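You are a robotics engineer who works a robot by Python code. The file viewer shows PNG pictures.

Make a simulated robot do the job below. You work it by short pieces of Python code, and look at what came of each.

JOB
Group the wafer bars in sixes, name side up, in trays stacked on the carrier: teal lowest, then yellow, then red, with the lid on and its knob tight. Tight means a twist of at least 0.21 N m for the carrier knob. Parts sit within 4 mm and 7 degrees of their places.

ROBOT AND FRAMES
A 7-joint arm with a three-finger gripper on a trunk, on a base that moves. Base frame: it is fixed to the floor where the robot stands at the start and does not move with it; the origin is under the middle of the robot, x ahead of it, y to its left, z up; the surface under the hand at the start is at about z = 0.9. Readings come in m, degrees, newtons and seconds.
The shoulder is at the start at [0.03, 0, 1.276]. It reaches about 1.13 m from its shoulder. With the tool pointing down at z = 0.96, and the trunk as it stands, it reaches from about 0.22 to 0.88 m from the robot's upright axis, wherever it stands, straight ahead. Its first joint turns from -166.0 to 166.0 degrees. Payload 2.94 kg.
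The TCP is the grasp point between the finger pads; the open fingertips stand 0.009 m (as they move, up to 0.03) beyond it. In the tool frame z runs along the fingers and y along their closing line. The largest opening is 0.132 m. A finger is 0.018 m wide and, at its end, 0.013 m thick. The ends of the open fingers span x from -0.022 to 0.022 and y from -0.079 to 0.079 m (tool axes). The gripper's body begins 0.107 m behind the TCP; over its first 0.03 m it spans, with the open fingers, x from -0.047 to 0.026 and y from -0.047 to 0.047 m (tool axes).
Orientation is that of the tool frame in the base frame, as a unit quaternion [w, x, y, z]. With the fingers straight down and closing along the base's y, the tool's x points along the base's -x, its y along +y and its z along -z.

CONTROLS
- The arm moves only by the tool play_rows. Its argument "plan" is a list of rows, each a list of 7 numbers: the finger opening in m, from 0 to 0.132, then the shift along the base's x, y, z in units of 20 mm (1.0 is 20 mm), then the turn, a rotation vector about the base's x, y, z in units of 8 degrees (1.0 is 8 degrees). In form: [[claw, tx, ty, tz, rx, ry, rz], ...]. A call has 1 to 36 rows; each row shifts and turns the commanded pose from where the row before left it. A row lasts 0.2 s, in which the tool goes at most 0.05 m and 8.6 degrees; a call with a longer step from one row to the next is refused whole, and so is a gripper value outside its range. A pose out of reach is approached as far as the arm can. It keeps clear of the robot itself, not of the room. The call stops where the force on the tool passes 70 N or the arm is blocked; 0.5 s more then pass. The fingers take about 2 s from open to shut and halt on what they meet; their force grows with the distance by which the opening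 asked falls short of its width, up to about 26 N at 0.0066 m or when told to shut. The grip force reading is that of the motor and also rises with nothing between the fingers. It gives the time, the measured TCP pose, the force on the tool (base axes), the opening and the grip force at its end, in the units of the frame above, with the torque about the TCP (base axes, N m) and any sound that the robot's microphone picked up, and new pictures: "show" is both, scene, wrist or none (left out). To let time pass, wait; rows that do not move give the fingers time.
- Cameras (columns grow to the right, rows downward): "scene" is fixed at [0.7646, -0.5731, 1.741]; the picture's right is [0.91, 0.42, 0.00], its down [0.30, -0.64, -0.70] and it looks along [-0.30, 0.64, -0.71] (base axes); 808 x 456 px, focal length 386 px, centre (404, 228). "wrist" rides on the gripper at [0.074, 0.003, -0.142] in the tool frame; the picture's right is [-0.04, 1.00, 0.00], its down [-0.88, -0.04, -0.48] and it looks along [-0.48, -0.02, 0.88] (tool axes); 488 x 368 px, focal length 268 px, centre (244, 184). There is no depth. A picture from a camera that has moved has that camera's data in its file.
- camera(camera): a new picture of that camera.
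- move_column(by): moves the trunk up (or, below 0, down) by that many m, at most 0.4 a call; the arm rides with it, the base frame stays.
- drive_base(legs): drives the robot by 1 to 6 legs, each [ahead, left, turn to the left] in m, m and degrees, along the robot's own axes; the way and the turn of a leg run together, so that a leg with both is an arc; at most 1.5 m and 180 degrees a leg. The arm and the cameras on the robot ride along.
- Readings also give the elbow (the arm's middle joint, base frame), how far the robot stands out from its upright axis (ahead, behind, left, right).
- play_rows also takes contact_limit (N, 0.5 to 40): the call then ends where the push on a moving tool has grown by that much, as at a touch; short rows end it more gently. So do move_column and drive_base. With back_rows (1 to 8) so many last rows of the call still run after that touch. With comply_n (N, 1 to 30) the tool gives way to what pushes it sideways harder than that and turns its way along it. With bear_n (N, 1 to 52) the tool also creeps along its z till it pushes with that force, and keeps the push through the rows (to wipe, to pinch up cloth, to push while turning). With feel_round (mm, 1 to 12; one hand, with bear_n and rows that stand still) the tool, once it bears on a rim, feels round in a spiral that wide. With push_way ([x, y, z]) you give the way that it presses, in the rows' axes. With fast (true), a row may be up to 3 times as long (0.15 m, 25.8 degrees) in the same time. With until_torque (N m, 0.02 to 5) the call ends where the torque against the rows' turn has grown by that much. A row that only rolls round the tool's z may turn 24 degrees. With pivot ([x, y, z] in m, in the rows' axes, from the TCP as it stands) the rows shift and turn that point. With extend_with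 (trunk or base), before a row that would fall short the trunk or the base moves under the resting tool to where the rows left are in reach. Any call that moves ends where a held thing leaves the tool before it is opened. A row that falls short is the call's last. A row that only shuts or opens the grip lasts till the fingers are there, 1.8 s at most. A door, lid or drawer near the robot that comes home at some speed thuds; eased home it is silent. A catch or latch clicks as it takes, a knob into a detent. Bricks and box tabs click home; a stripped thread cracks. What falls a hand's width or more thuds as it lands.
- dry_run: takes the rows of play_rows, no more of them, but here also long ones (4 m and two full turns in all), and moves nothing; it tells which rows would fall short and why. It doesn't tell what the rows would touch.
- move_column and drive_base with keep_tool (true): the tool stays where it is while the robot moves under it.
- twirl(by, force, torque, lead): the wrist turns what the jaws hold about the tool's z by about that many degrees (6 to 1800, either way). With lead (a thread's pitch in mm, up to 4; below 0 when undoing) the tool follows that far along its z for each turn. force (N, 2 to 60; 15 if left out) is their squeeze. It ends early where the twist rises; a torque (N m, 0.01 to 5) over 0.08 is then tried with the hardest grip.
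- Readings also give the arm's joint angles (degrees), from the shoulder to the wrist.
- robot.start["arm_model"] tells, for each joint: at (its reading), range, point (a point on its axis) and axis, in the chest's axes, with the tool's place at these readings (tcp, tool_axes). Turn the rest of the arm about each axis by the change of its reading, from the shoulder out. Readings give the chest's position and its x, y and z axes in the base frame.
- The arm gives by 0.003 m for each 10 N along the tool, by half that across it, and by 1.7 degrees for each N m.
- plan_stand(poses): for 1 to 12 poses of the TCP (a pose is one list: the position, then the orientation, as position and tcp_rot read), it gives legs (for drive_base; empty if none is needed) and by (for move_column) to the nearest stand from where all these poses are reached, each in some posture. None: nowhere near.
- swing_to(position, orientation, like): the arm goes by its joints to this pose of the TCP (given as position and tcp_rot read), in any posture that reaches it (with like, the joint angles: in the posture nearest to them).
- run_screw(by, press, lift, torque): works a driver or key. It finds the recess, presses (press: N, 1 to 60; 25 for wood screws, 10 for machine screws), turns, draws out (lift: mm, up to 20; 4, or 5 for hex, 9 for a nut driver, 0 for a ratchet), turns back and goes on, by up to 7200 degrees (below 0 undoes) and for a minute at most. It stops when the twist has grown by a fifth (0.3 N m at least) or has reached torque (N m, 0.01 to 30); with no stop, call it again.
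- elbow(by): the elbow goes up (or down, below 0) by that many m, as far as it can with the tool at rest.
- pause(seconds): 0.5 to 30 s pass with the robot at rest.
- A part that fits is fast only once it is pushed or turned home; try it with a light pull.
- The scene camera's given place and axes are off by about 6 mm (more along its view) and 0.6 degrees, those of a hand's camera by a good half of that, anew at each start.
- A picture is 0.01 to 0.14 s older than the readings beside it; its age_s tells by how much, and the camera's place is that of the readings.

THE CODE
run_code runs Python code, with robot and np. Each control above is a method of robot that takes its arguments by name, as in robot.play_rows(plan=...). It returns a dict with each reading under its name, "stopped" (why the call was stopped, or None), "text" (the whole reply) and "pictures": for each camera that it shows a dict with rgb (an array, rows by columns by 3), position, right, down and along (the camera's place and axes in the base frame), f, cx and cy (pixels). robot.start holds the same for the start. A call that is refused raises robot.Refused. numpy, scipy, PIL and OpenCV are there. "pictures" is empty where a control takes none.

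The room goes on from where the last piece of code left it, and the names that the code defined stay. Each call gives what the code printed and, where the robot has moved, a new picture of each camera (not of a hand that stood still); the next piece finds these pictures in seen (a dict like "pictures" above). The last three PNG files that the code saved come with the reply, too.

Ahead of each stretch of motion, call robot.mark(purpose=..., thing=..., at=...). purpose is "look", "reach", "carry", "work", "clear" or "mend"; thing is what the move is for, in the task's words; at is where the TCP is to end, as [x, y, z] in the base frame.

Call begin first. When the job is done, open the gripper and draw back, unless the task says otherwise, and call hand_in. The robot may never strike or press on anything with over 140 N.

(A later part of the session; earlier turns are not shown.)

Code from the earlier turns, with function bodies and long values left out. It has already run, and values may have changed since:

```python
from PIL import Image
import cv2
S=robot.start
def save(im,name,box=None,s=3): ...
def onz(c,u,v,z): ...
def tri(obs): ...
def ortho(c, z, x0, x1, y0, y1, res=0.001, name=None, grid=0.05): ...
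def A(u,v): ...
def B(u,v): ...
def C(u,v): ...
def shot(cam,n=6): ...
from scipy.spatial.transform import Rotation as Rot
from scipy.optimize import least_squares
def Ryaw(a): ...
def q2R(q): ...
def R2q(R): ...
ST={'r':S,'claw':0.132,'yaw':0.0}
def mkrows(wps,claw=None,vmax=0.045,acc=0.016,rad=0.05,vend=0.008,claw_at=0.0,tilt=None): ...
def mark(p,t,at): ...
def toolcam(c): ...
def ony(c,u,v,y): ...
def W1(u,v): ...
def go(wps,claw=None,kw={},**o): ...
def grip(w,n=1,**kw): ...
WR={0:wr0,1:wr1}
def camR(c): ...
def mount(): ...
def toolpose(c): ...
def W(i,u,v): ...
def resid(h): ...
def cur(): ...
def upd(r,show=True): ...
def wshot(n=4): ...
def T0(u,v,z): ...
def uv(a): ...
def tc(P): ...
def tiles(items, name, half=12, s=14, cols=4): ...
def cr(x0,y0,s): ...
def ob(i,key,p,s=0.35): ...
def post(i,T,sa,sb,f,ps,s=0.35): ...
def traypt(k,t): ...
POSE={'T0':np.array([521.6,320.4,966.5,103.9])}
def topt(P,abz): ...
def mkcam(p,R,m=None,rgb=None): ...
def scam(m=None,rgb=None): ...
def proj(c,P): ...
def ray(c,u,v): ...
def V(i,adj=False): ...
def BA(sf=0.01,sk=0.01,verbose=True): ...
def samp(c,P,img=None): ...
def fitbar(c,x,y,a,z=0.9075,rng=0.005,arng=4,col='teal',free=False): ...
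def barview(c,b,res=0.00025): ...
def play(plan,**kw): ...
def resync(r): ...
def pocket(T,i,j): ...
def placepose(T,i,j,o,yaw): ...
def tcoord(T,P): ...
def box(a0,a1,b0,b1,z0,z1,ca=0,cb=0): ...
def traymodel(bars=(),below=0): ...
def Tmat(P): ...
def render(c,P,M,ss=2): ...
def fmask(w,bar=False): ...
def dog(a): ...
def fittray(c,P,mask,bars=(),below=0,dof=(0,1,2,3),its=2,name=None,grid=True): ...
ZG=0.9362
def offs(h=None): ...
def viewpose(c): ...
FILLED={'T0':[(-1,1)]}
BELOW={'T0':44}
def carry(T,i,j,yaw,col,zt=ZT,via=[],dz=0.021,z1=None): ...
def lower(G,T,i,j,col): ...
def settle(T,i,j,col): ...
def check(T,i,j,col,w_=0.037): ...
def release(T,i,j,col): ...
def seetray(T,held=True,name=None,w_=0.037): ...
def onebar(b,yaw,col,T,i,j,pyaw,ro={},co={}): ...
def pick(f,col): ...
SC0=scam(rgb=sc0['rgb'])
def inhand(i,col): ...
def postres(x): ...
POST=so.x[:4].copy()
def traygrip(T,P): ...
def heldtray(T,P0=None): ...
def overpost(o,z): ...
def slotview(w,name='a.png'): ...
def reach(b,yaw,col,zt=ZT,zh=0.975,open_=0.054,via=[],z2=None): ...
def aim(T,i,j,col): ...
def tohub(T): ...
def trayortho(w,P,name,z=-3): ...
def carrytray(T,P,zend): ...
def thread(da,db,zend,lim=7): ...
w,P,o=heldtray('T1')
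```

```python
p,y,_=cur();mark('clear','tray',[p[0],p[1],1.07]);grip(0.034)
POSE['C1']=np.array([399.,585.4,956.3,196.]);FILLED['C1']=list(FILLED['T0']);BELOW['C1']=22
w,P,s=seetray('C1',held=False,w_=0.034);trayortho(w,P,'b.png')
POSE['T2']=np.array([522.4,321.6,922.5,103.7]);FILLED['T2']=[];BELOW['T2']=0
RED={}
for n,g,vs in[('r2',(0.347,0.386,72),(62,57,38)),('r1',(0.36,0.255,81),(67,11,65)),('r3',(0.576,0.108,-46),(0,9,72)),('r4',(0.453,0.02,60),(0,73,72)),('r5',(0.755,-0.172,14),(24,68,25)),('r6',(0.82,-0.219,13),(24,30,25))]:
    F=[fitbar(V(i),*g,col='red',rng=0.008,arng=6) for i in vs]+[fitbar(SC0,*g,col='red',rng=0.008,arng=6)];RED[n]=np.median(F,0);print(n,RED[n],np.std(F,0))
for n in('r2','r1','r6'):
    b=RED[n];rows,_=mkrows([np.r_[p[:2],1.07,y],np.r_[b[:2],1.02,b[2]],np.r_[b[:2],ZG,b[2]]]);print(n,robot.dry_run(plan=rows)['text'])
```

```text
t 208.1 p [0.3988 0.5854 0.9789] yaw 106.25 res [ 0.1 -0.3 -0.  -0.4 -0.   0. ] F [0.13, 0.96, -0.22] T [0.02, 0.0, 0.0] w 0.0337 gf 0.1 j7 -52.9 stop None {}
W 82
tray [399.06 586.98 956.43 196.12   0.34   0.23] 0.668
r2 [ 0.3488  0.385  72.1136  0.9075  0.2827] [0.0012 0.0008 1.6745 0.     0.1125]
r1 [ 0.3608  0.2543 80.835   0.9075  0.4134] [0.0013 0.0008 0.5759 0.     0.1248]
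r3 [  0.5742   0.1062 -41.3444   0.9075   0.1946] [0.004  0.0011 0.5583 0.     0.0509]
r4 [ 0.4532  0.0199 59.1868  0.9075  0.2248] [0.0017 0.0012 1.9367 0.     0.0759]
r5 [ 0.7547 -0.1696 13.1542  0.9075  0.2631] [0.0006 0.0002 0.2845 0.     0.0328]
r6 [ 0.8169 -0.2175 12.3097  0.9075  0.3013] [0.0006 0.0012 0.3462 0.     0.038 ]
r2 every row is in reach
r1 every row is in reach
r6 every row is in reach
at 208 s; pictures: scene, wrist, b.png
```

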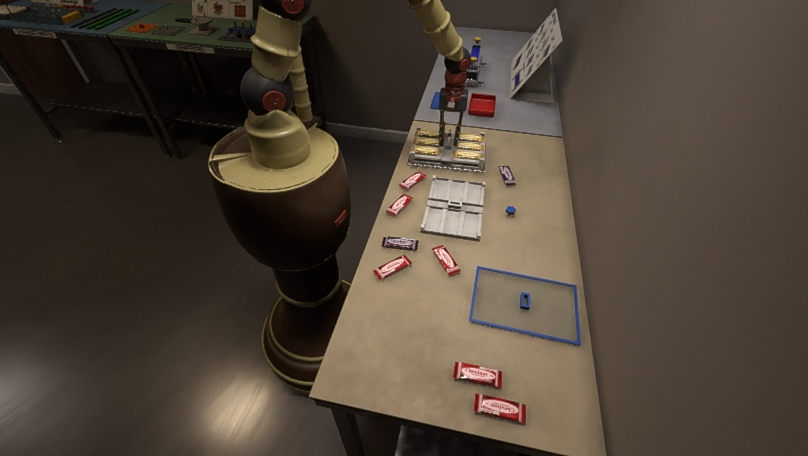

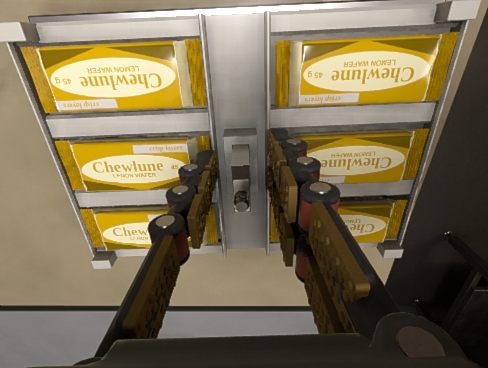

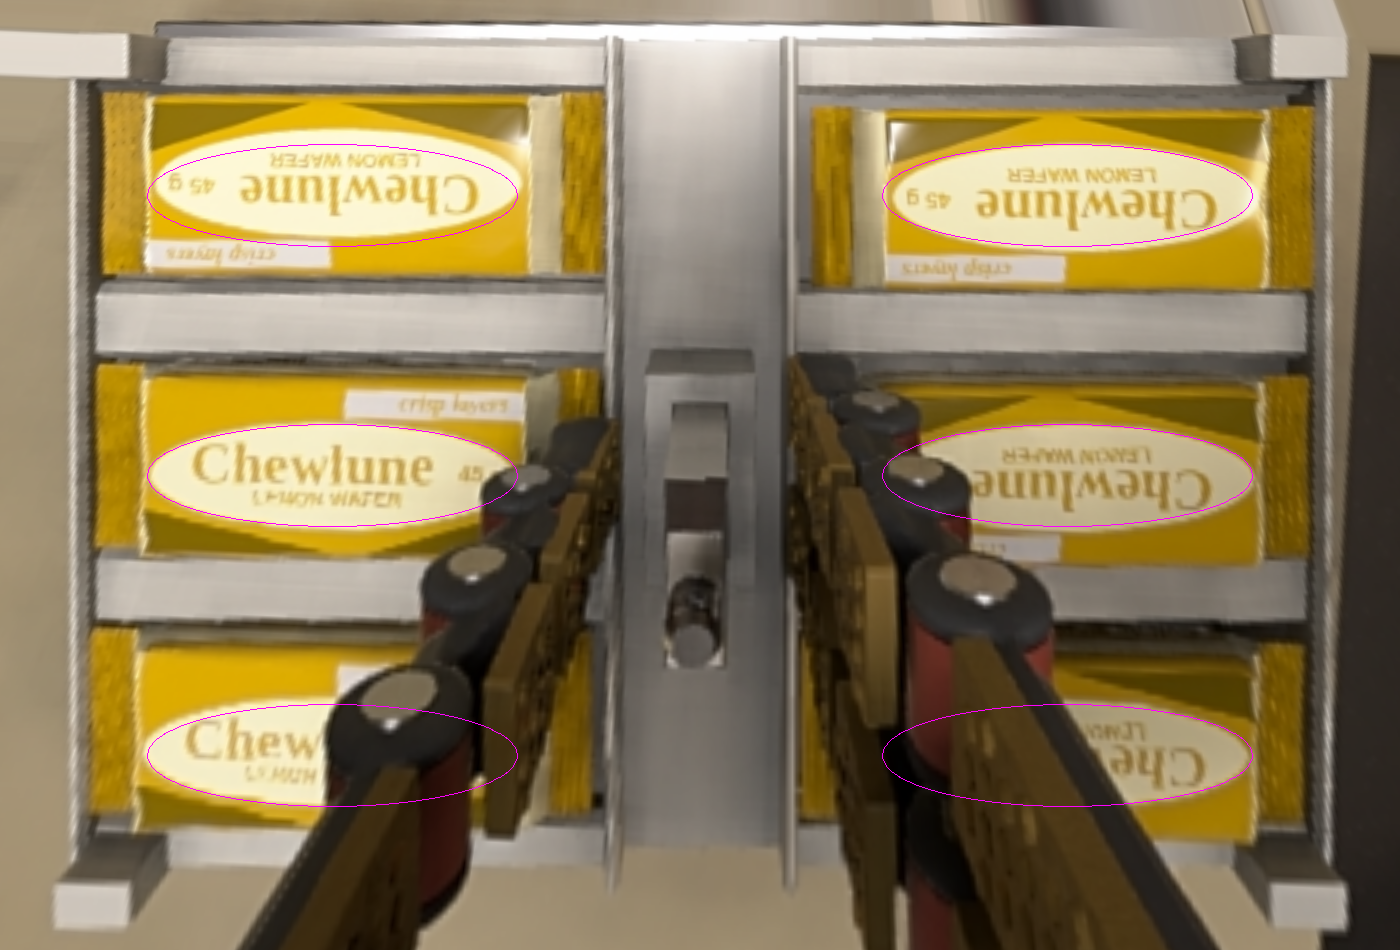

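```python
b=RED['r2'];print(onebar(b,b[2],'red','T2',1,-1,104,ro=dict(zt=1.065,z2=1.03),co=dict(zt=0.992)))
```

```text
t 210.9 p [0.3487 0.3854 0.9752] yaw 72.12 res [-0.   0.5  0.4  0.   0.1  0.1] F [-0.4, 0.8, 0.3] T [0.0, -0.02, 0.0] w 0.0537 gf 0.0 j7 -29.9 stop None {}
W 83
bar [ 0.35    0.3847 71.8953  0.9075  0.352 ]
t 212.1 p [0.35   0.3847 0.9362] yaw 71.93 res [ 0.1 -0.1 -0.  -0.1  0.1  0.2] F [0.3, 1.0, -0.1] T [0.02, 0.0, 0.03] w 0.0537 gf 0.1 j7 -30.2 stop None {}
t 213.6 p [0.35   0.3846 0.9359] yaw 71.96 res [-0.  -0.  -0.6 -0.1 -0.2  0.2] F [-0.16, 0.06, 0.05] T [-0.06, 0.02, 0.01] w 0.0369 gf 9.5 j7 -29.6 stop None {}
W 84
in hand [ 0.0001 -0.0001  0.0482]
t 215.9 p [0.4491 0.3805 0.9701] yaw 103.45 res [0. 0. 0. 0. 0. 0.] F [0.2, 0.1, 0.5] T [0.0, 0.03, 0.01] w 0.0344 gf 0.1 j7 -70.7 stop stopped in row 8: the held thing left the tool; the commanded pose is now the measured one {}
W 85
tray [522.21 321.6  923.2  103.62  -0.49   0.62] 0.869
in hand [-0.0053 -0.0018 -1.0502]
MOVED IN HAND?
delta [ -1.1225   2.5523 -27.8691   1.2173]
False
at 216 s; pictures: scene, wrist, a.png
```

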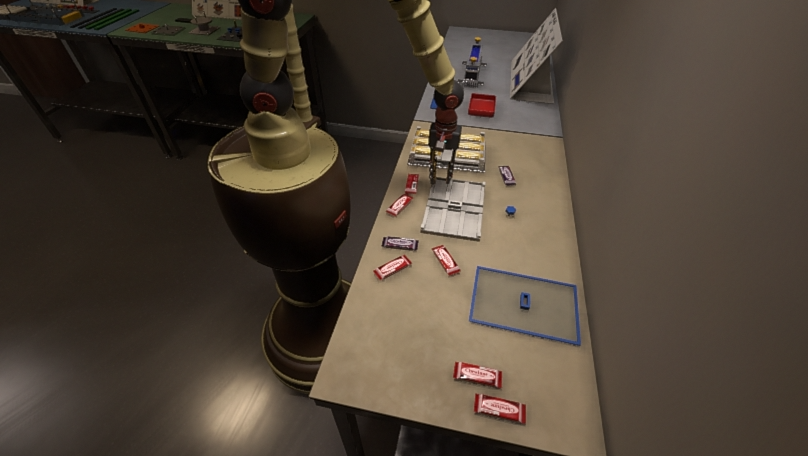

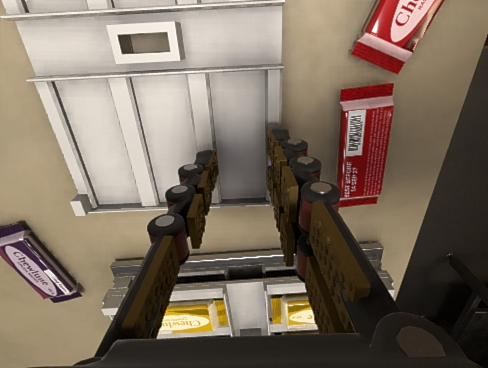

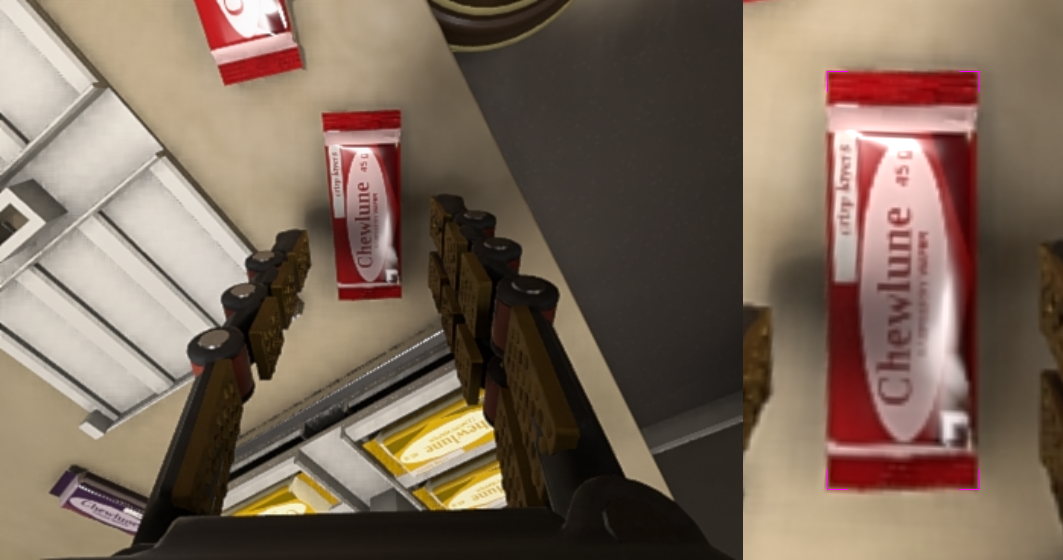

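```python
print(ST['r']['text']);print(WR[84]['r']['text'])
for i,col in[(4,'teal'),(10,'teal'),(20,'teal'),(49,'yellow'),(54,'yellow'),(59,'yellow'),(64,'yellow'),(69,'yellow'),(74,'yellow'),(84,'red')]:print(i,inhand(i,col)[0],ST['dz'])
a=np.hstack([WR[i]['rgb'][65:245,175:315] for i in(84,10)]);save(np.clip(255*(a/200.)**.7,0,255),'a.png',None,5)
c=V(85);m=onz(c,362,150,.9075);fb=fitbar(c,m[0],m[1],107,col='red',rng=0.012,arng=8);print(fb);save(c,'b.png')
sc=shot('scene',2);save(sc,'c.png',(370,130,500,250),8)
```

```text
time: 215.9
position: [0.45, 0.38, 0.9697]
tcp_rot: [0.001, 0.785, -0.619, -0.002]
ft_force: [0.2, 0.1, 0.5]
torque: [0.0, 0.03, 0.01]
grip_width: 0.0344
grip_force: 0.1
joint angles: [-33.2, 11.6, 42.3, 99.8, 0.4, 26.0, -70.7]
elbow: [0.2628, 0.2545, 1.5943]
joints allow a turn about the tool's z of: [240.0, -100.0]
trunk travel left (down, up): [-0.339, 0.201]
robot x, y, heading: [0.0203, 0.1214, -0.0]
stands out: [0.493, 0.285, 0.324, 0.27]
chest position: [0.0276, 0.1232, 1.2751]
chest axes: [[1.0, -0.0015, -0.0036], [0.0015, 1.0, -0.0029], [0.0036, 0.0029, 1.0]]
stopped in row 8: the held thing left the tool; the commanded pose is now the measured one
time: 213.6
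position: [0.3496, 0.3833, 0.9344]
tcp_rot: [0.001, -0.589, 0.808, -0.002]
ft_force: [0.9, -1.3, -1.2]
mean force: [-0.16, 0.06, 0.05]
torque: [-0.06, 0.02, 0.01]
grip_width: 0.0369
grip_force: 9.5
joint angles: [-41.8, 7.2, 48.1, 108.1, -0.9, 16.3, -29.6]
elbow: [0.2246, 0.2771, 1.5895]
joints allow a turn about the tool's z of: [200.0, -140.0]
trunk travel left (down, up): [-0.339, 0.201]
robot x, y, heading: [0.0204, 0.1214, -0.0]
stands out: [0.391, 0.285, 0.33, 0.27]
chest position: [0.0261, 0.1232, 1.2748]
chest axes: [[1.0, -0.0015, -0.003], [0.0015, 1.0, -0.0031], [0.003, 0.0031, 1.0]]
4 [ 0.0034 -0.0001 -0.029 ] 0.030545239795134793
10 [-0.0004 -0.      0.0116] 0.03108702099281313
20 [-0.0006 -0.0003 -0.1658] 0.02746766901069575
49 [-0.0006 -0.0001 -0.2901] 0.02788214084127527
54 [ 0.0017 -0.0001 -0.0151] 0.02962536387852044
59 [ 0.0012 -0.0002 -0.096 ] 0.029248623526631046
64 [ 0.001  -0.0002 -0.1114] 0.029605817035271986
69 [0.0019 0.0003 0.6724] 0.028635797141749353
74 [-0.0001 -0.0004  0.1698] 0.030649207459569117
84 [ 0.0001 -0.0001  0.0482] 0.0289112133650945
[  0.3526   0.37   107.2873   0.9075   0.3338]
at 216 s; pictures: a.png, b.png, c.png
```

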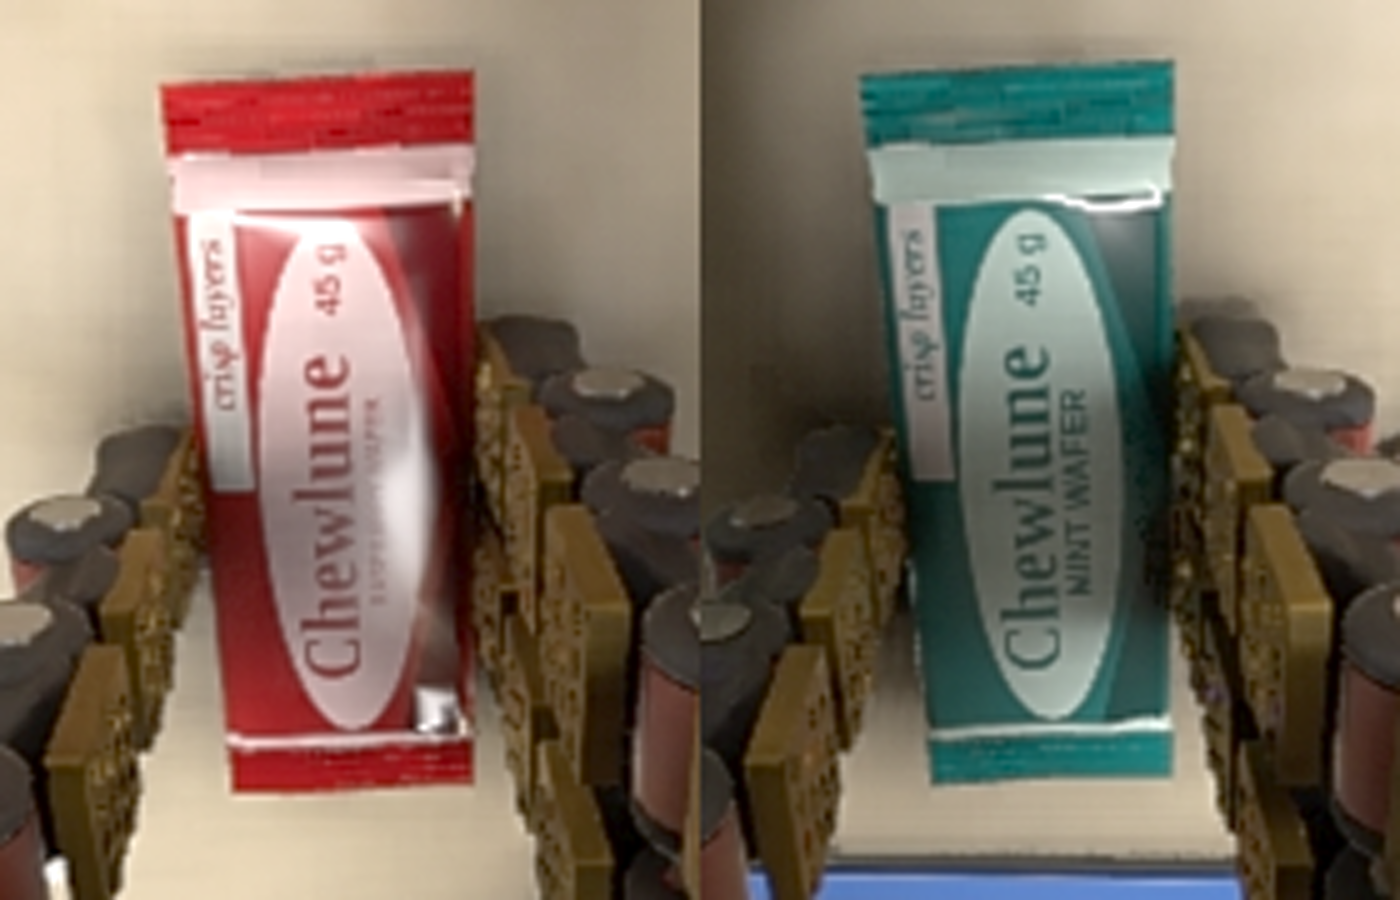

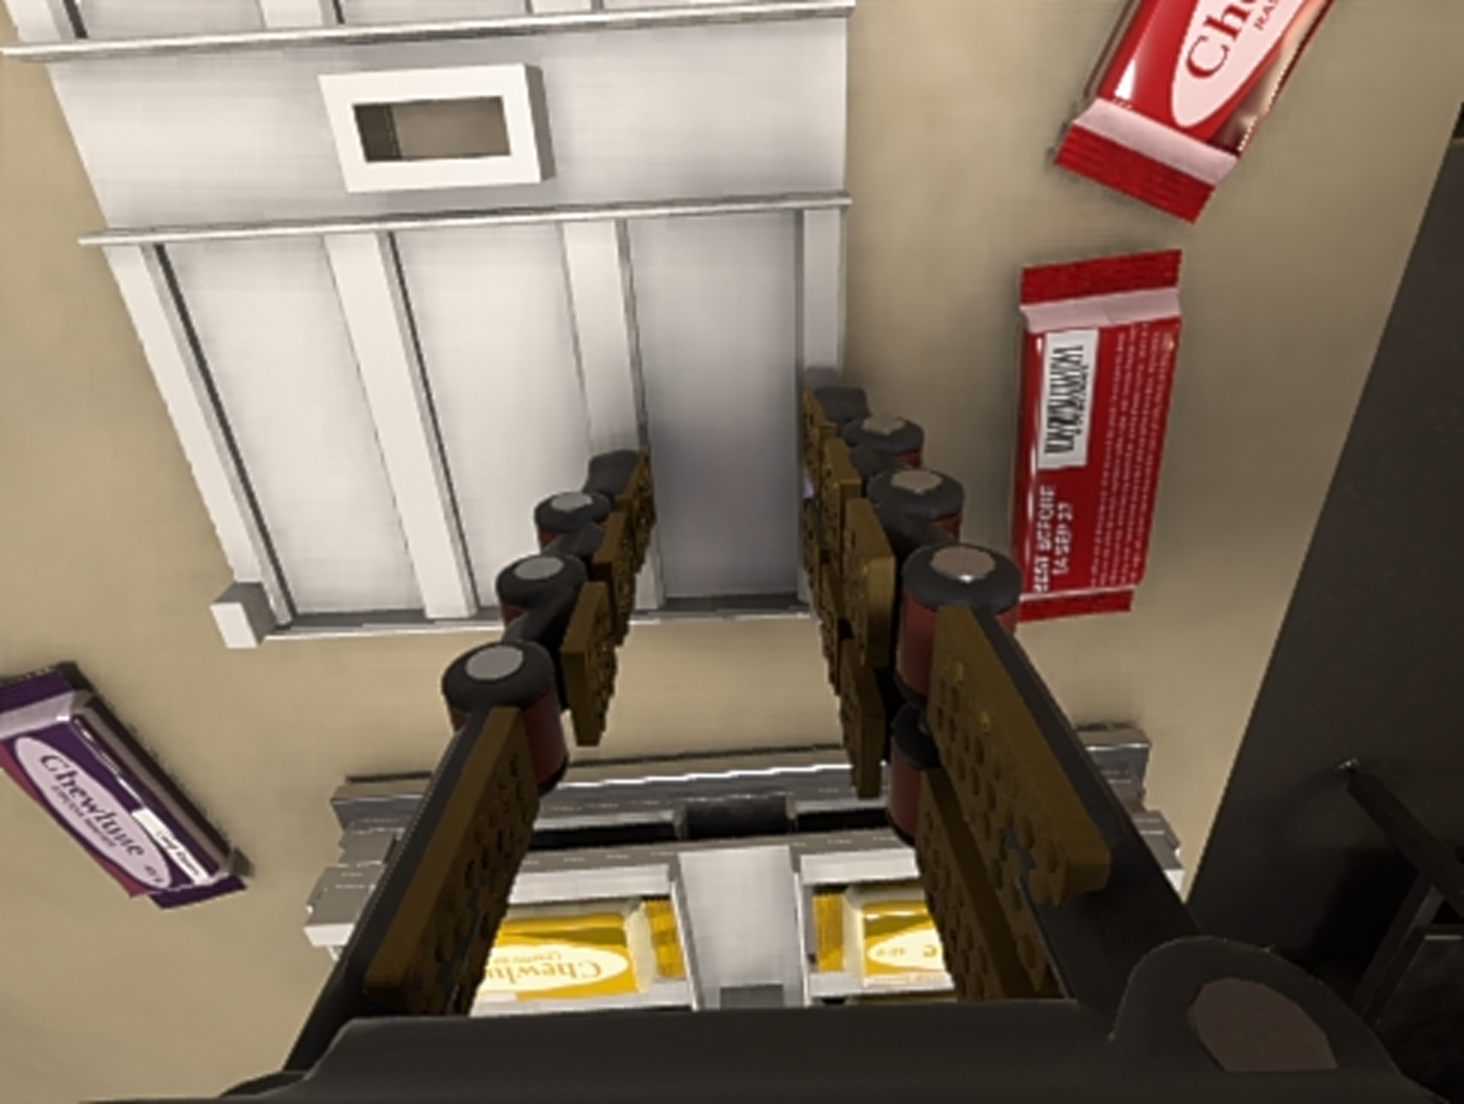

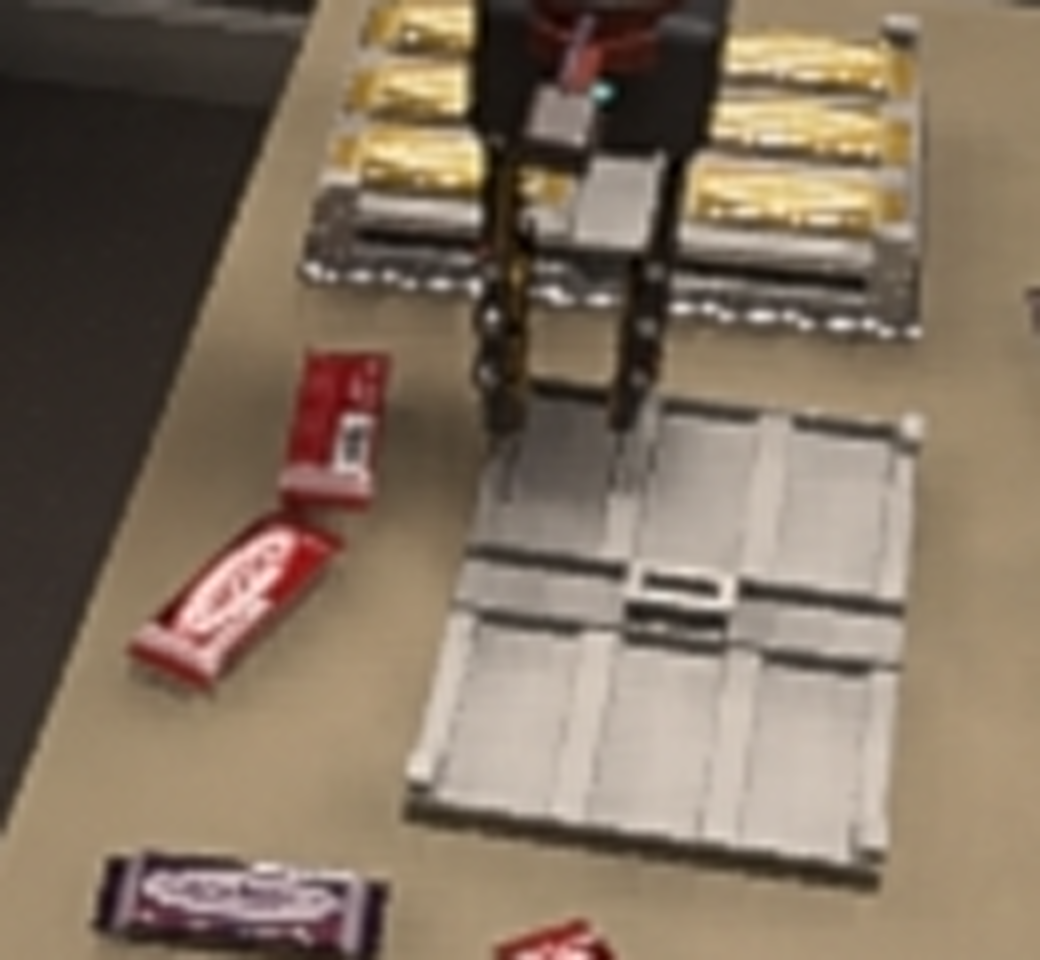

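```python
def edgepts(c,ts,n0=0.351,a=12.8,z=0.9005):
    out=[]
    for t in ts:
        s=np.arange(-0.015,0.015,0.0002);Pn=np.c_[(n0+s)[:,None]*uv(a)+t*uv(a+90),np.full(len(s),z)];q=proj(c,Pn)
        if q.min()<2 or q[:,0].max()>486 or q[:,1].max()>330:continue
        g=np.gradient(np.convolve(samp(c,Pn)[:,0],np.ones(5)/5,'same'));g[:4]=0;g[-4:]=0;out.append((t,n0+s[g.argmax()],g.max()))
    return np.array(out)
for i in(73,63,64,68):print(i,edgepts(V(i),np.arange(-0.44,-0.05,0.04)).T)
def rows6(wps,claw=None,vmax=0.04,wmax=8,acc=0.012,vend=0.004,rad=0.04,claw_at=0,start=None):
    p,_,R=cur()
    if start:p,R=start
    k=vmax/wmax;W_=[(np.array(p),R)]+[(np.array(a,float),b) for a,b in wps]
    L=lambda A,B:max(np.linalg.norm(A[0]-B[0]),np.degrees((A[1]*B[1].inv()).magnitude())*k)
    mix=lambda A,B,f:(A[0]*(1-f)+B[0]*f,Rot.from_rotvec((B[1]*A[1].inv()).as_rotvec()*f)*A[1])
    D=[W_[0]]
    for i in range(1,len(W_)-1):
        ri=rad[i-1] if np.ndim(rad) else rad
        a=mix(W_[i],W_[i-1],min(.5,ri/L(W_[i],W_[i-1])));b=mix(W_[i],W_[i+1],min(.5,ri/L(W_[i],W_[i+1])))
        for t in np.linspace(0,1,15):D.append(mix(mix(a,W_[i],t),mix(W_[i],b,t),t))
    D.append(W_[-1]);s=np.r_[0,np.cumsum([L(a,b)+1e-12 for a,b in zip(D,D[1:])])];n=1
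    while True:
        i=np.arange(n);v=np.minimum(np.minimum(acc*(i+0.8),vend+acc*(n-1-i)),vmax)
        if v.sum()>=s[-1]:break
        n+=1
    ss=np.cumsum(v)*s[-1]/v.sum();rows=[];A=D[0]
    for x in ss:
        j=min(np.searchsorted(s,x),len(s)-1);B=mix(D[j-1],D[j],(x-s[j-1])/(s[j]-s[j-1]));c=ST['claw'] if(claw is None or x/s[-1]<claw_at) else claw
        rows.append([float(u) for u in np.r_[c,(B[0]-A[0])/.02,np.degrees((B[1]*A[1].inv()).as_rotvec())/8]]);A=B
    return rows
def go6(wps,kw={},**o):
    rows=rows6(wps,**o)
    while rows:
        r=play(rows[:36],**kw);ST['claw']=rows[:36][-1][0];rows=rows[36:]
        if r['stopped']:break
    upd(r);print(r['joint angles'],r['elbow'],'rot err',np.degrees((cur()[2]*wps[-1][1].inv()).as_rotvec()));return r
EA=12.8;nn=np.r_[uv(EA),0];tt=np.r_[uv(EA+90),0];ZZ=np.array([0,0,1.])
def Rh(x):return Rot.from_matrix(np.array([x,np.cross(nn,x),nn]).T)
AM=S['arm_model']
def fk(q):
    R=Rot.identity();t=np.zeros(3);pts=[]
    for a,a0,p,ax in zip(q,AM['at'],AM['point'],AM['axis']):
        p=np.array(p);pts.append(R.apply(p)+t);r=Rot.from_rotvec(np.array(ax)/np.linalg.norm(ax)*np.radians(a-a0));t=t+R.apply(p-r.apply(p));R=R*r
    C=np.array(ST['r']['chest axes']).T;c=np.array(ST['r']['chest position'])
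    return C@(R.apply(AM['tcp'])+t)+c,Rot.from_matrix(C)*R*Rot.from_matrix(np.array(AM['tool_axes']).T),np.array(pts)@C.T+c
def simq(rows,q,p,R):
    out=[];lo,hi=np.array(AM['range']).T;q=np.array(q,float)
    for x in rows:
        p=p+np.array(x[1:4])*.02;R=Rot.from_rotvec(np.radians(np.array(x[4:])*8))*R
        def F(u):a,b,_=fk(u);return np.r_[(a-p)*1e3,np.degrees((b*R.inv()).as_rotvec())*3,(u-q)*0.05]
        so=least_squares(F,np.clip(q,lo+.01,hi-.01),bounds=(lo,hi),max_nfev=15);q=so.x;out.append(np.r_[q,np.linalg.norm(so.fun[:6])])
    return np.array(out)
E=0.351*nn-0.35*tt;Pb=E+0.015*nn;Hh=E-0.034*nn+0.9075*ZZ
for x0,xm in[(tt,ZZ),(tt,-ZZ),(-tt,ZZ),(-tt,-ZZ)]:
    W_=[(Pb+1.0*ZZ,Ryaw(EA)),(Hh-0.06*nn+0.04*ZZ,Rh(x0)),(Hh,Rh(x0)),(Hh+.04*ZZ,Rh(xm)),(Hh,Rh(-x0)),(Hh-0.06*nn+.04*ZZ,Rh(-x0)),(Pb+1.0*ZZ,Ryaw(EA))]
    rows=rows6(W_,vmax=0.12,wmax=22,acc=1,vend=1,rad=0.001);print(len(rows),robot.dry_run(plan=rows)['text'])
    print(simq(rows,ST['r']['joint angles'],cur()[0],cur()[2])[5::3].round(0))
```

```text
73 [[-0.2    -0.16   -0.12   -0.08  ]
 [ 0.3542  0.3532  0.3532  0.353 ]
 [ 6.1932 15.7344 14.6652 16.0377]]
63 [[-0.44   -0.4    -0.36   -0.32   -0.28   -0.24  ]
 [ 0.3374  0.3436  0.3528  0.3526  0.3522  0.3516]
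 [ 3.4302  4.8656  5.1512  8.3201 13.0418 15.2397]]
64 [[-0.44   -0.4    -0.36   -0.32   -0.28   -0.24  ]
 [ 0.3538  0.3534  0.3534  0.353   0.3526  0.3524]
 [ 4.1332  8.7504  4.8788  9.4104 13.2202 16.7329]]
68 []
26 would fall short: row 25, 26 (row 25: joint 7 at its end (1 is at the shoulder); short by 0.005 m and 5.0 degrees; another posture of the arm reaches the last pose; with extend_with the robot looks for a place from which the rows are in reach)
[[ 51.  18.  38.  90.  16.  38. -70.   0.]
 [ 78.  34.  44.  81.  61.  70. -90.   0.]
 [ 81.  55.  46.  76.  86.  90. -78.   0.]
 [ 81.  55.  38.  85.  86.  90. -14.   0.]
 [ 81.  61.  31.  89.  86.  90.  49.   0.]
 [ 87.  54.  27. 101.  87.  83.  94.   0.]
 [ 60.  27.  18. 126. 130.  29. 133.   0.]]
26 would fall short: row 17, 18, 19, 20, 21, 22, 23, 24 (row 17: joint 3, 7 at its end (1 is at the shoulder); short by 0.007 m and 14.0 degrees; another posture of the arm reaches the last pose; with extend_with the robot looks for a place from which the rows are in reach)
[[  51.   18.   38.   90.   16.   38.  -70.    0.]
 [  78.   34.   44.   81.   61.   70.  -90.    0.]
 [  81.   53.   49.   74.   86.   90.  -96.    0.]
 [  81.   44.   59.   70.   86.   90. -157.    0.]
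 [  79.   46.   95.    2.   77.   99. -172.   83.]
 [  81.   35.   95.    2.   60.   95. -172.  165.]
 [  60.  -26.   95.   77.   75.   23. -167.    0.]]
26 would fall short: row 8, 9, 10, 11, 12, 13, 14, 15, 16, 17, 18 (row 8: joint 3, 7 at its end (1 is at the shoulder); short by 0.011 m and 10.0 degrees; another posture of the arm reaches the last pose; with extend_with the robot looks for a place from which the rows are in reach)
[[  48.   10.   43.   96.   10.   21.  -76.    0.]
 [  70.  -17.   95.   65.   61.   43. -172.   85.]
 [  73.   34.   95.    2.   58.   87. -172.  208.]
 [  81.   34.   82.   49.  -94.  -91. -149.    0.]
 [  79.   46.   95.    2. -103.  -99. -172.   83.]
 [  78.   31.   95.    2. -126.  -95. -172.  190.]
 [  48.  -18.   95.   55. -164.  -41. -172.  182.]]
26 would fall short: row 8, 9, 10, 11, 12, 13, 14, 15, 16 (row 8: joint 3, 7 at its end (1 is at the shoulder); short by 0.011 m and 10.0 degrees; another posture of the arm reaches the last pose; with extend_with the robot looks for a place from which the rows are in reach)
[[  48.   10.   43.   96.   10.   21.  -76.    0.]
 [  70.  -17.   95.   65.   61.   43. -172.   85.]
 [  77.   40.   95.    2.   67.   92. -172.  160.]
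 [  81.   30.   95.   33.   86.   92. -172.    6.]
 [  81.   36.   84.   44.   86.   91. -115.    0.]
 [  86.   31.   77.   53.   73.   88.  -78.    0.]
 [  65.    7.   74.   59.   39.   60.  -78.    0.]]
at 216 s; pictures: scene, wrist
```

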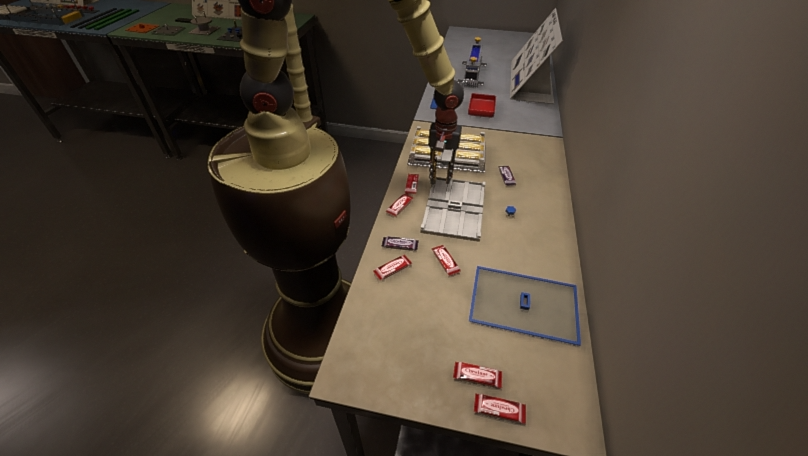

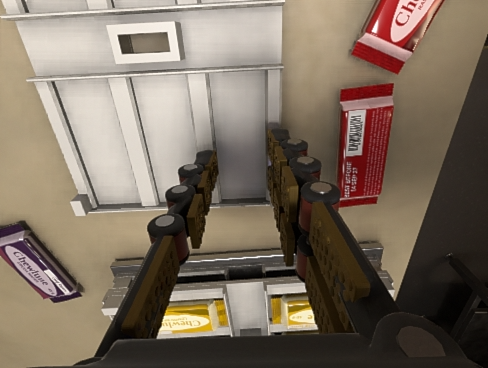

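```python
ZG=0.935
def pick(f,col,zg=None):
    zg=zg or ZG;G=np.r_[f[:2],zg,f[2]];p,y,_=cur()
    go([G+[0,0,(p[2]-zg)*0.55,0],G],rad=0.01,vmax=0.015,acc=0.008,vend=0.003)
    r=grip(0.0328);w=wshot();o,im=inhand(w['i'],col);print('in hand',o,ST['dz']);ST['o']=o
    return 0.035<r['grip_width']<0.039
mark('mend','red wafer bar',[fb[0],fb[1],ZG]);p,y,_=cur()
go([np.r_[(p[:2]*2+fb[:2])/3,0.982,y],np.r_[fb[:2],0.98,fb[2]],np.r_[fb[:2],0.965,fb[2]]],claw=0.054,rad=0.03,vend=0.004)
w=wshot();f=fitbar(V(w['i']),*fb[:3],col='red');print(f);f[:3]=(f[:3]+fb[:3])/2
if pick(f,'red',0.9338):
    E=0.3532*nn-0.35*tt;Pb=E+0.015*nn;o=ST['o'];G=np.r_[Pb[:2]-uv(EA)*o[0],0.934,EA];p,y,_=cur()
    mark('mend','red wafer bar',G)
    go([np.r_[p[:2],0.99,y],np.r_[0.44,0.05,0.99,60],np.r_[G[:2]+0.025*uv(EA),0.98,EA],G+[0,0,0.008,0]],vmax=0.04,acc=0.008,rad=[0.03,0.1,0.04],vend=0.003)
    w=wshot();save(w,'a.png');print(inhand(w['i'],'red')[0],ST['dz'],edgepts(V(w['i']),np.arange(-0.43,-0.25,0.02)).T)
```

```text
t 217.4 p [0.3516 0.3708 0.9634] yaw 107.31 res [-0.6  0.5 -1.1  0.2 -0.1  0. ] F [0.5, -0.5, 0.2] T [-0.03, -0.04, -0.01] w 0.054 gf 0.0 j7 -67.6 stop None {}
W 86
[  0.3529   0.3692 107.5766   0.9075   0.3024]
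t 218.5 p [0.3529 0.3689 0.9341] yaw 107.34 res [ 0.2 -0.7  0.3 -0.   0.2 -0.1] F [-0.1, -0.3, -0.4] T [-0.02, 0.01, 0.01] w 0.054 gf 0.0 j7 -68.8 stop None {}
t 220.2 p [0.3527 0.3685 0.9342] yaw 107.34 res [-0.3 -0.5  0.2  0.1 -0.2 -0. ] F [-0.06, 0.01, -0.1] T [-0.02, 0.02, -0.01] w 0.0368 gf 12.5 j7 -68.0 stop None {}
W 87
in hand [ 0.0017 -0.0002 -0.0181] 0.029221733412607698
t 225.8 p [ 0.4358 -0.2595  0.9421] yaw 12.86 res [ 1.1  0.9  0.1 -0.3  0.1  0.2] F [-1.3, -0.1, 0.1] T [0.01, 0.01, 0.02] w 0.0368 gf 12.7 j7 -57.8 stop None {}
W 88
[ 0.0025 -0.0005  0.5212] 0.030188723618232105 [[-0.43   -0.41   -0.39   -0.37   -0.35   -0.33   -0.31   -0.29   -0.27  ]
 [ 0.3494  0.3494  0.3494  0.3374  0.338   0.3372  0.353   0.353   0.3532]
 [ 4.9025  3.9227  3.3337  0.2304  0.5456  1.846   9.1127 11.9718 13.1729]]
at 226 s; pictures: scene, wrist, a.png
```

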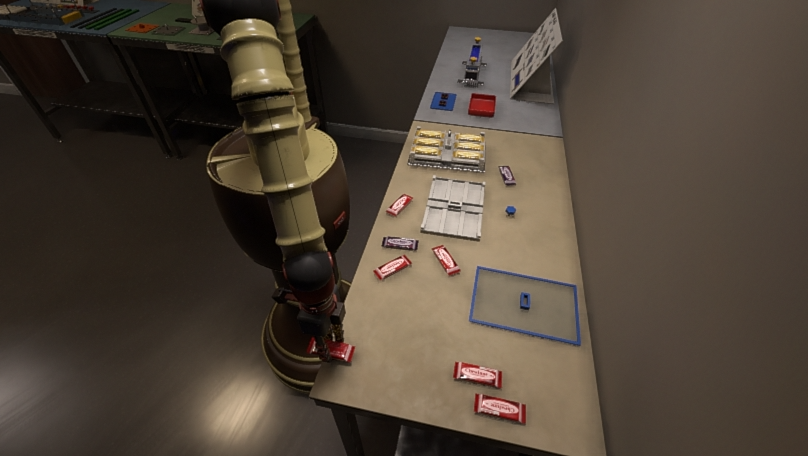

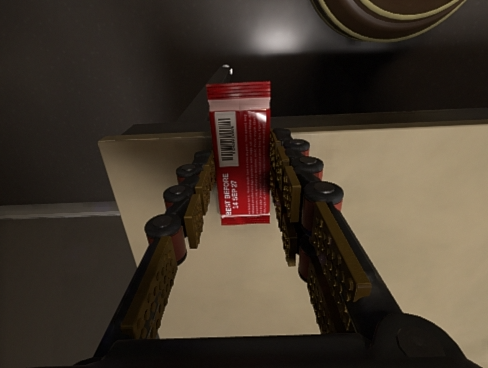

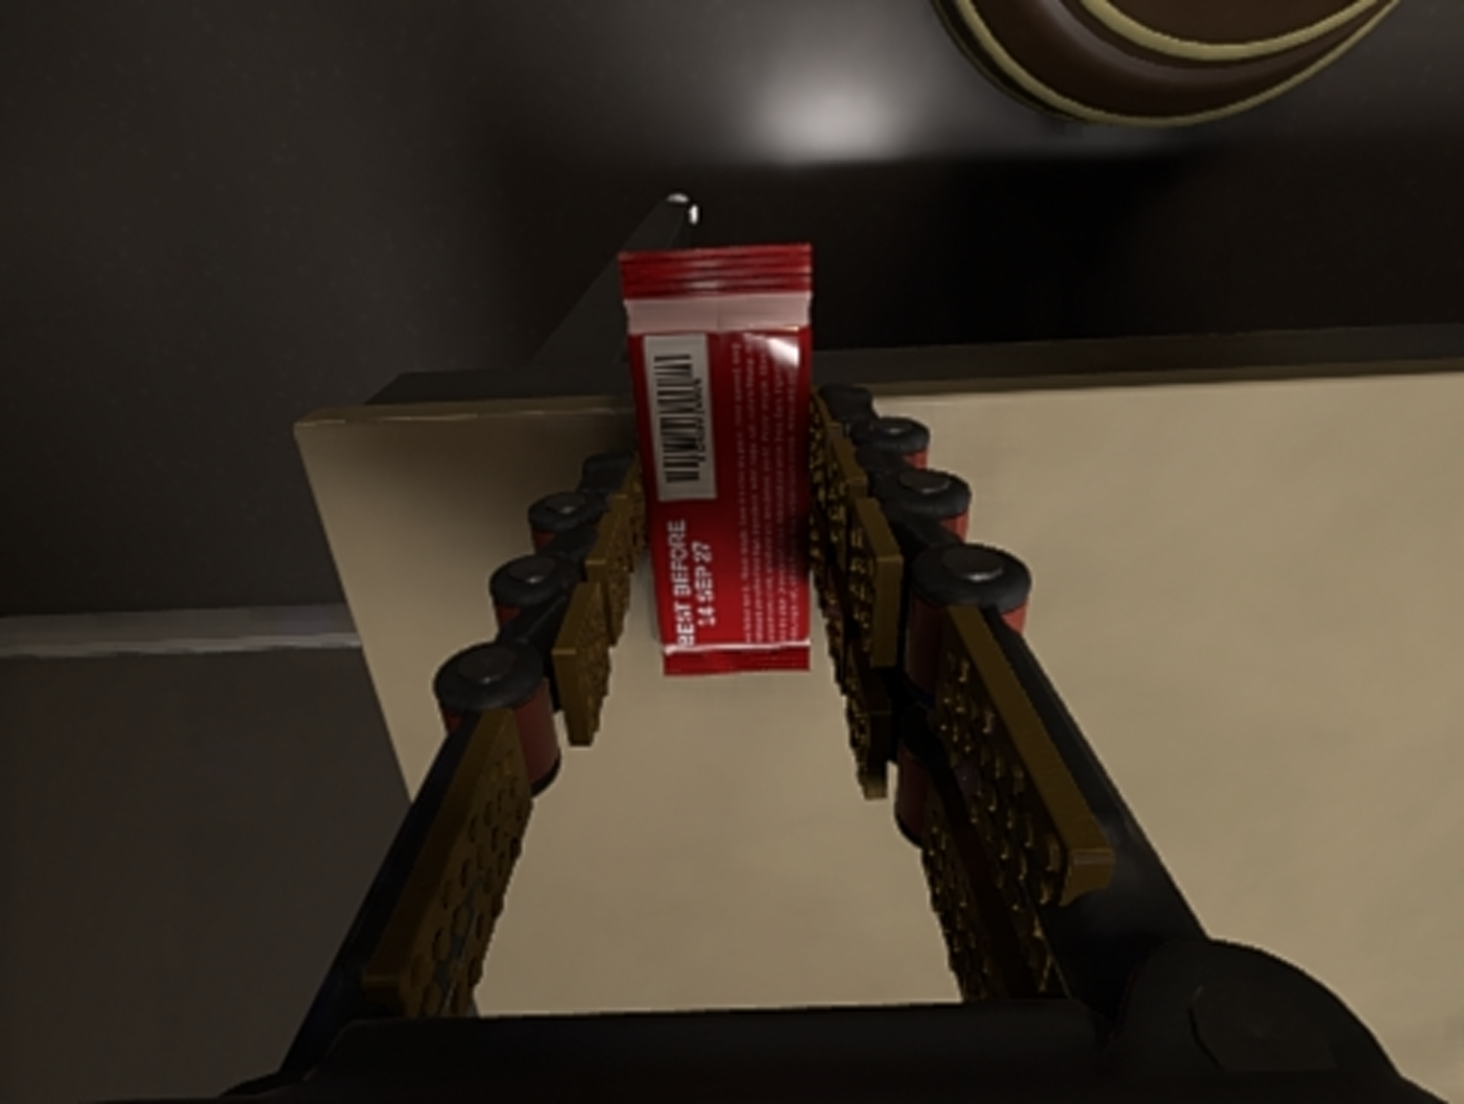

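```python
p,y,_=cur();go([np.r_[p[:2],0.9345,y]],vmax=0.003,acc=0.003,vend=0.001,tilt='keep',kw=dict(contact_limit=3))
grip(0.05);w=wshot();p,y,_=cur();fe=fitbar(V(w['i']),p[0],p[1],y,col='red');print(fe,fe[:2]@uv(EA),fe[:2]@uv(EA+90),edgepts(V(w['i']),np.arange(-0.29,-0.22,0.02)).T)
Hh=(0.3532-0.0345)*nn+(fe[:2]@uv(EA+90))*tt+0.9078*ZZ
mark('mend','red wafer bar',Hh)
Rv=Ryaw(EA);Rm=Rot.from_rotvec((Rh(tt)*Rv.inv()).as_rotvec()*0.65)*Rv
W_=[(p+0.04*ZZ,Rv),(Hh-0.06*nn+0.065*ZZ,Rm),(Hh-0.065*nn,Rh(tt)),(Hh-0.042*nn,Rh(tt))]
rows=rows6(W_,rad=0.025);d=robot.dry_run(plan=rows)['text'];print(len(rows),d)
if 'every' in d:
    go6(W_,rad=0.025,claw=0.04,claw_at=0.3);w=wshot();save(w,'a.png')
```

```text
t 227.1 p [ 0.436  -0.2597  0.9348] yaw 12.91 res [ 0.3 -0.4  0.6 -0.2  0.1  0.1] F [-0.2, -0.9, -1.3] T [0.01, -0.04, -0.01] w 0.0368 gf 12.8 j7 -57.9 stop None {}
t 227.9 p [ 0.4364 -0.2596  0.9347] yaw 12.95 res [ 0.6  0.2 -0.3 -0.1  0.1  0.1] F [-0.19, 0.04, -0.25] T [-0.01, 0.03, -0.02] w 0.0503 gf 0.0 j7 -57.9 stop None {}
W 89
[ 0.4365 -0.2591 12.2036  0.9075  0.2623] 0.36827927971694213 -0.34933416973921116 [[-0.29   -0.27   -0.25   -0.23  ]
 [ 0.3528  0.3528  0.3528  0.3526]
 [12.5626 13.3618 11.7894 12.2295]]
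20 every row is in reach
t 232.4 p [ 0.3463 -0.2793  0.9082] yaw -77.14 res [-1.3  0.1  1.   0.1  0.4 -0. ] F [-0.7, -0.2, 0.2] T [-0.01, 0.01, 0.0] w 0.0405 gf 0.0 j7 -87.1 stop None {}
[86.0, 54.0, 47.1, 75.9, 81.2, 90.2, -87.1] [0.0773, -0.2731, 1.3239] rot err [ 0.061  -0.0105  0.1211]
W 90
at 232 s; pictures: scene, wrist, a.png
```

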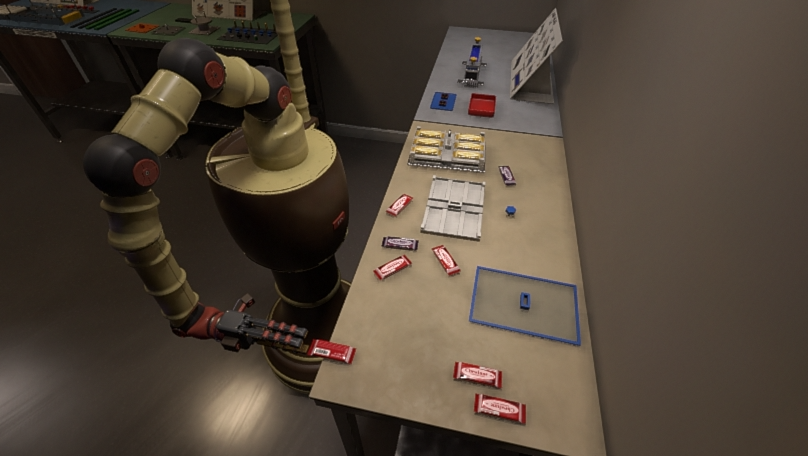

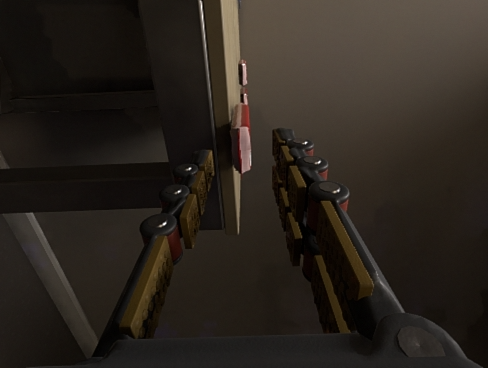

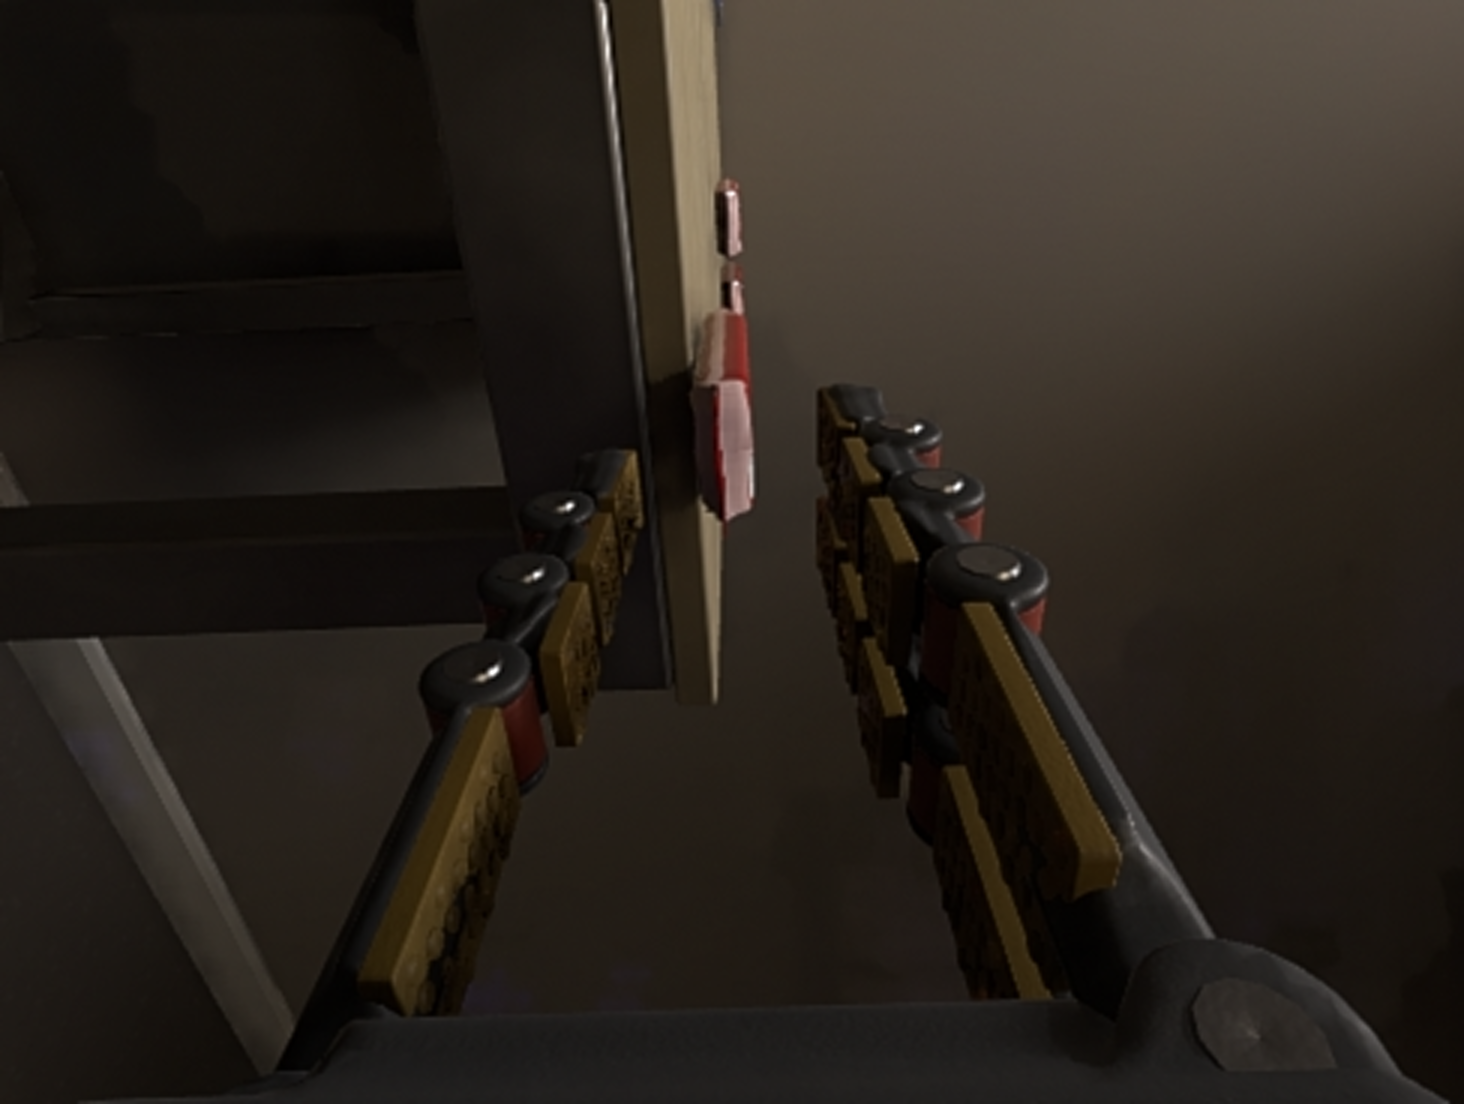

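```python
def onplane(c,u,v,n,d):
    p,r=ray(c,u,v);return p+r*(d-p@n)/(r@n)
ntz=lambda P:np.array([P@nn,P@tt,P[2]])
c=V(90);print([ntz(onplane(c,u/3,v/3,nn,d)) for u,v,d in[(718,392,0.3163),(725,519,0.3163),(749,382,0.331),(754,500,0.331),(695,390,0.331),(680,250,0.353),(712,700,0.353)]],ntz(cur()[0]))
Hh[2]=0.9082
go6([(Hh,Rh(tt))],vmax=0.005,acc=0.003,vend=0.002,kw=dict(contact_limit=3))
w=wshot();save(w,'a.png',(170,90,320,230),7)
```

```text
[array([ 0.3163, -0.3311,  0.9069]), array([ 0.3163, -0.3639,  0.9069]), array([ 0.331 , -0.3334,  0.9144]), array([ 0.331 , -0.3658,  0.9146]), array([ 0.331 , -0.3348,  0.9008]), array([ 0.353 , -0.3044,  0.8982]), array([ 0.353 , -0.4503,  0.8982])] [ 0.2759 -0.3491  0.9082]
t 234.7 p [ 0.3883 -0.2709  0.9083] yaw -77.23 res [ 0.2 -1.2  0.2  0.1  0.3  0.1] F [0.6, 0.1, 0.1] T [0.01, 0.02, -0.03] w 0.0405 gf 0.1 j7 -87.4 stop None {}
[80.6, 54.0, 47.4, 75.9, 86.5, 89.9, -87.4] [0.1183, -0.2699, 1.3209] rot err [0.0287 0.0771 0.0158]
W 91
at 235 s; pictures: scene, wrist, a.png
```

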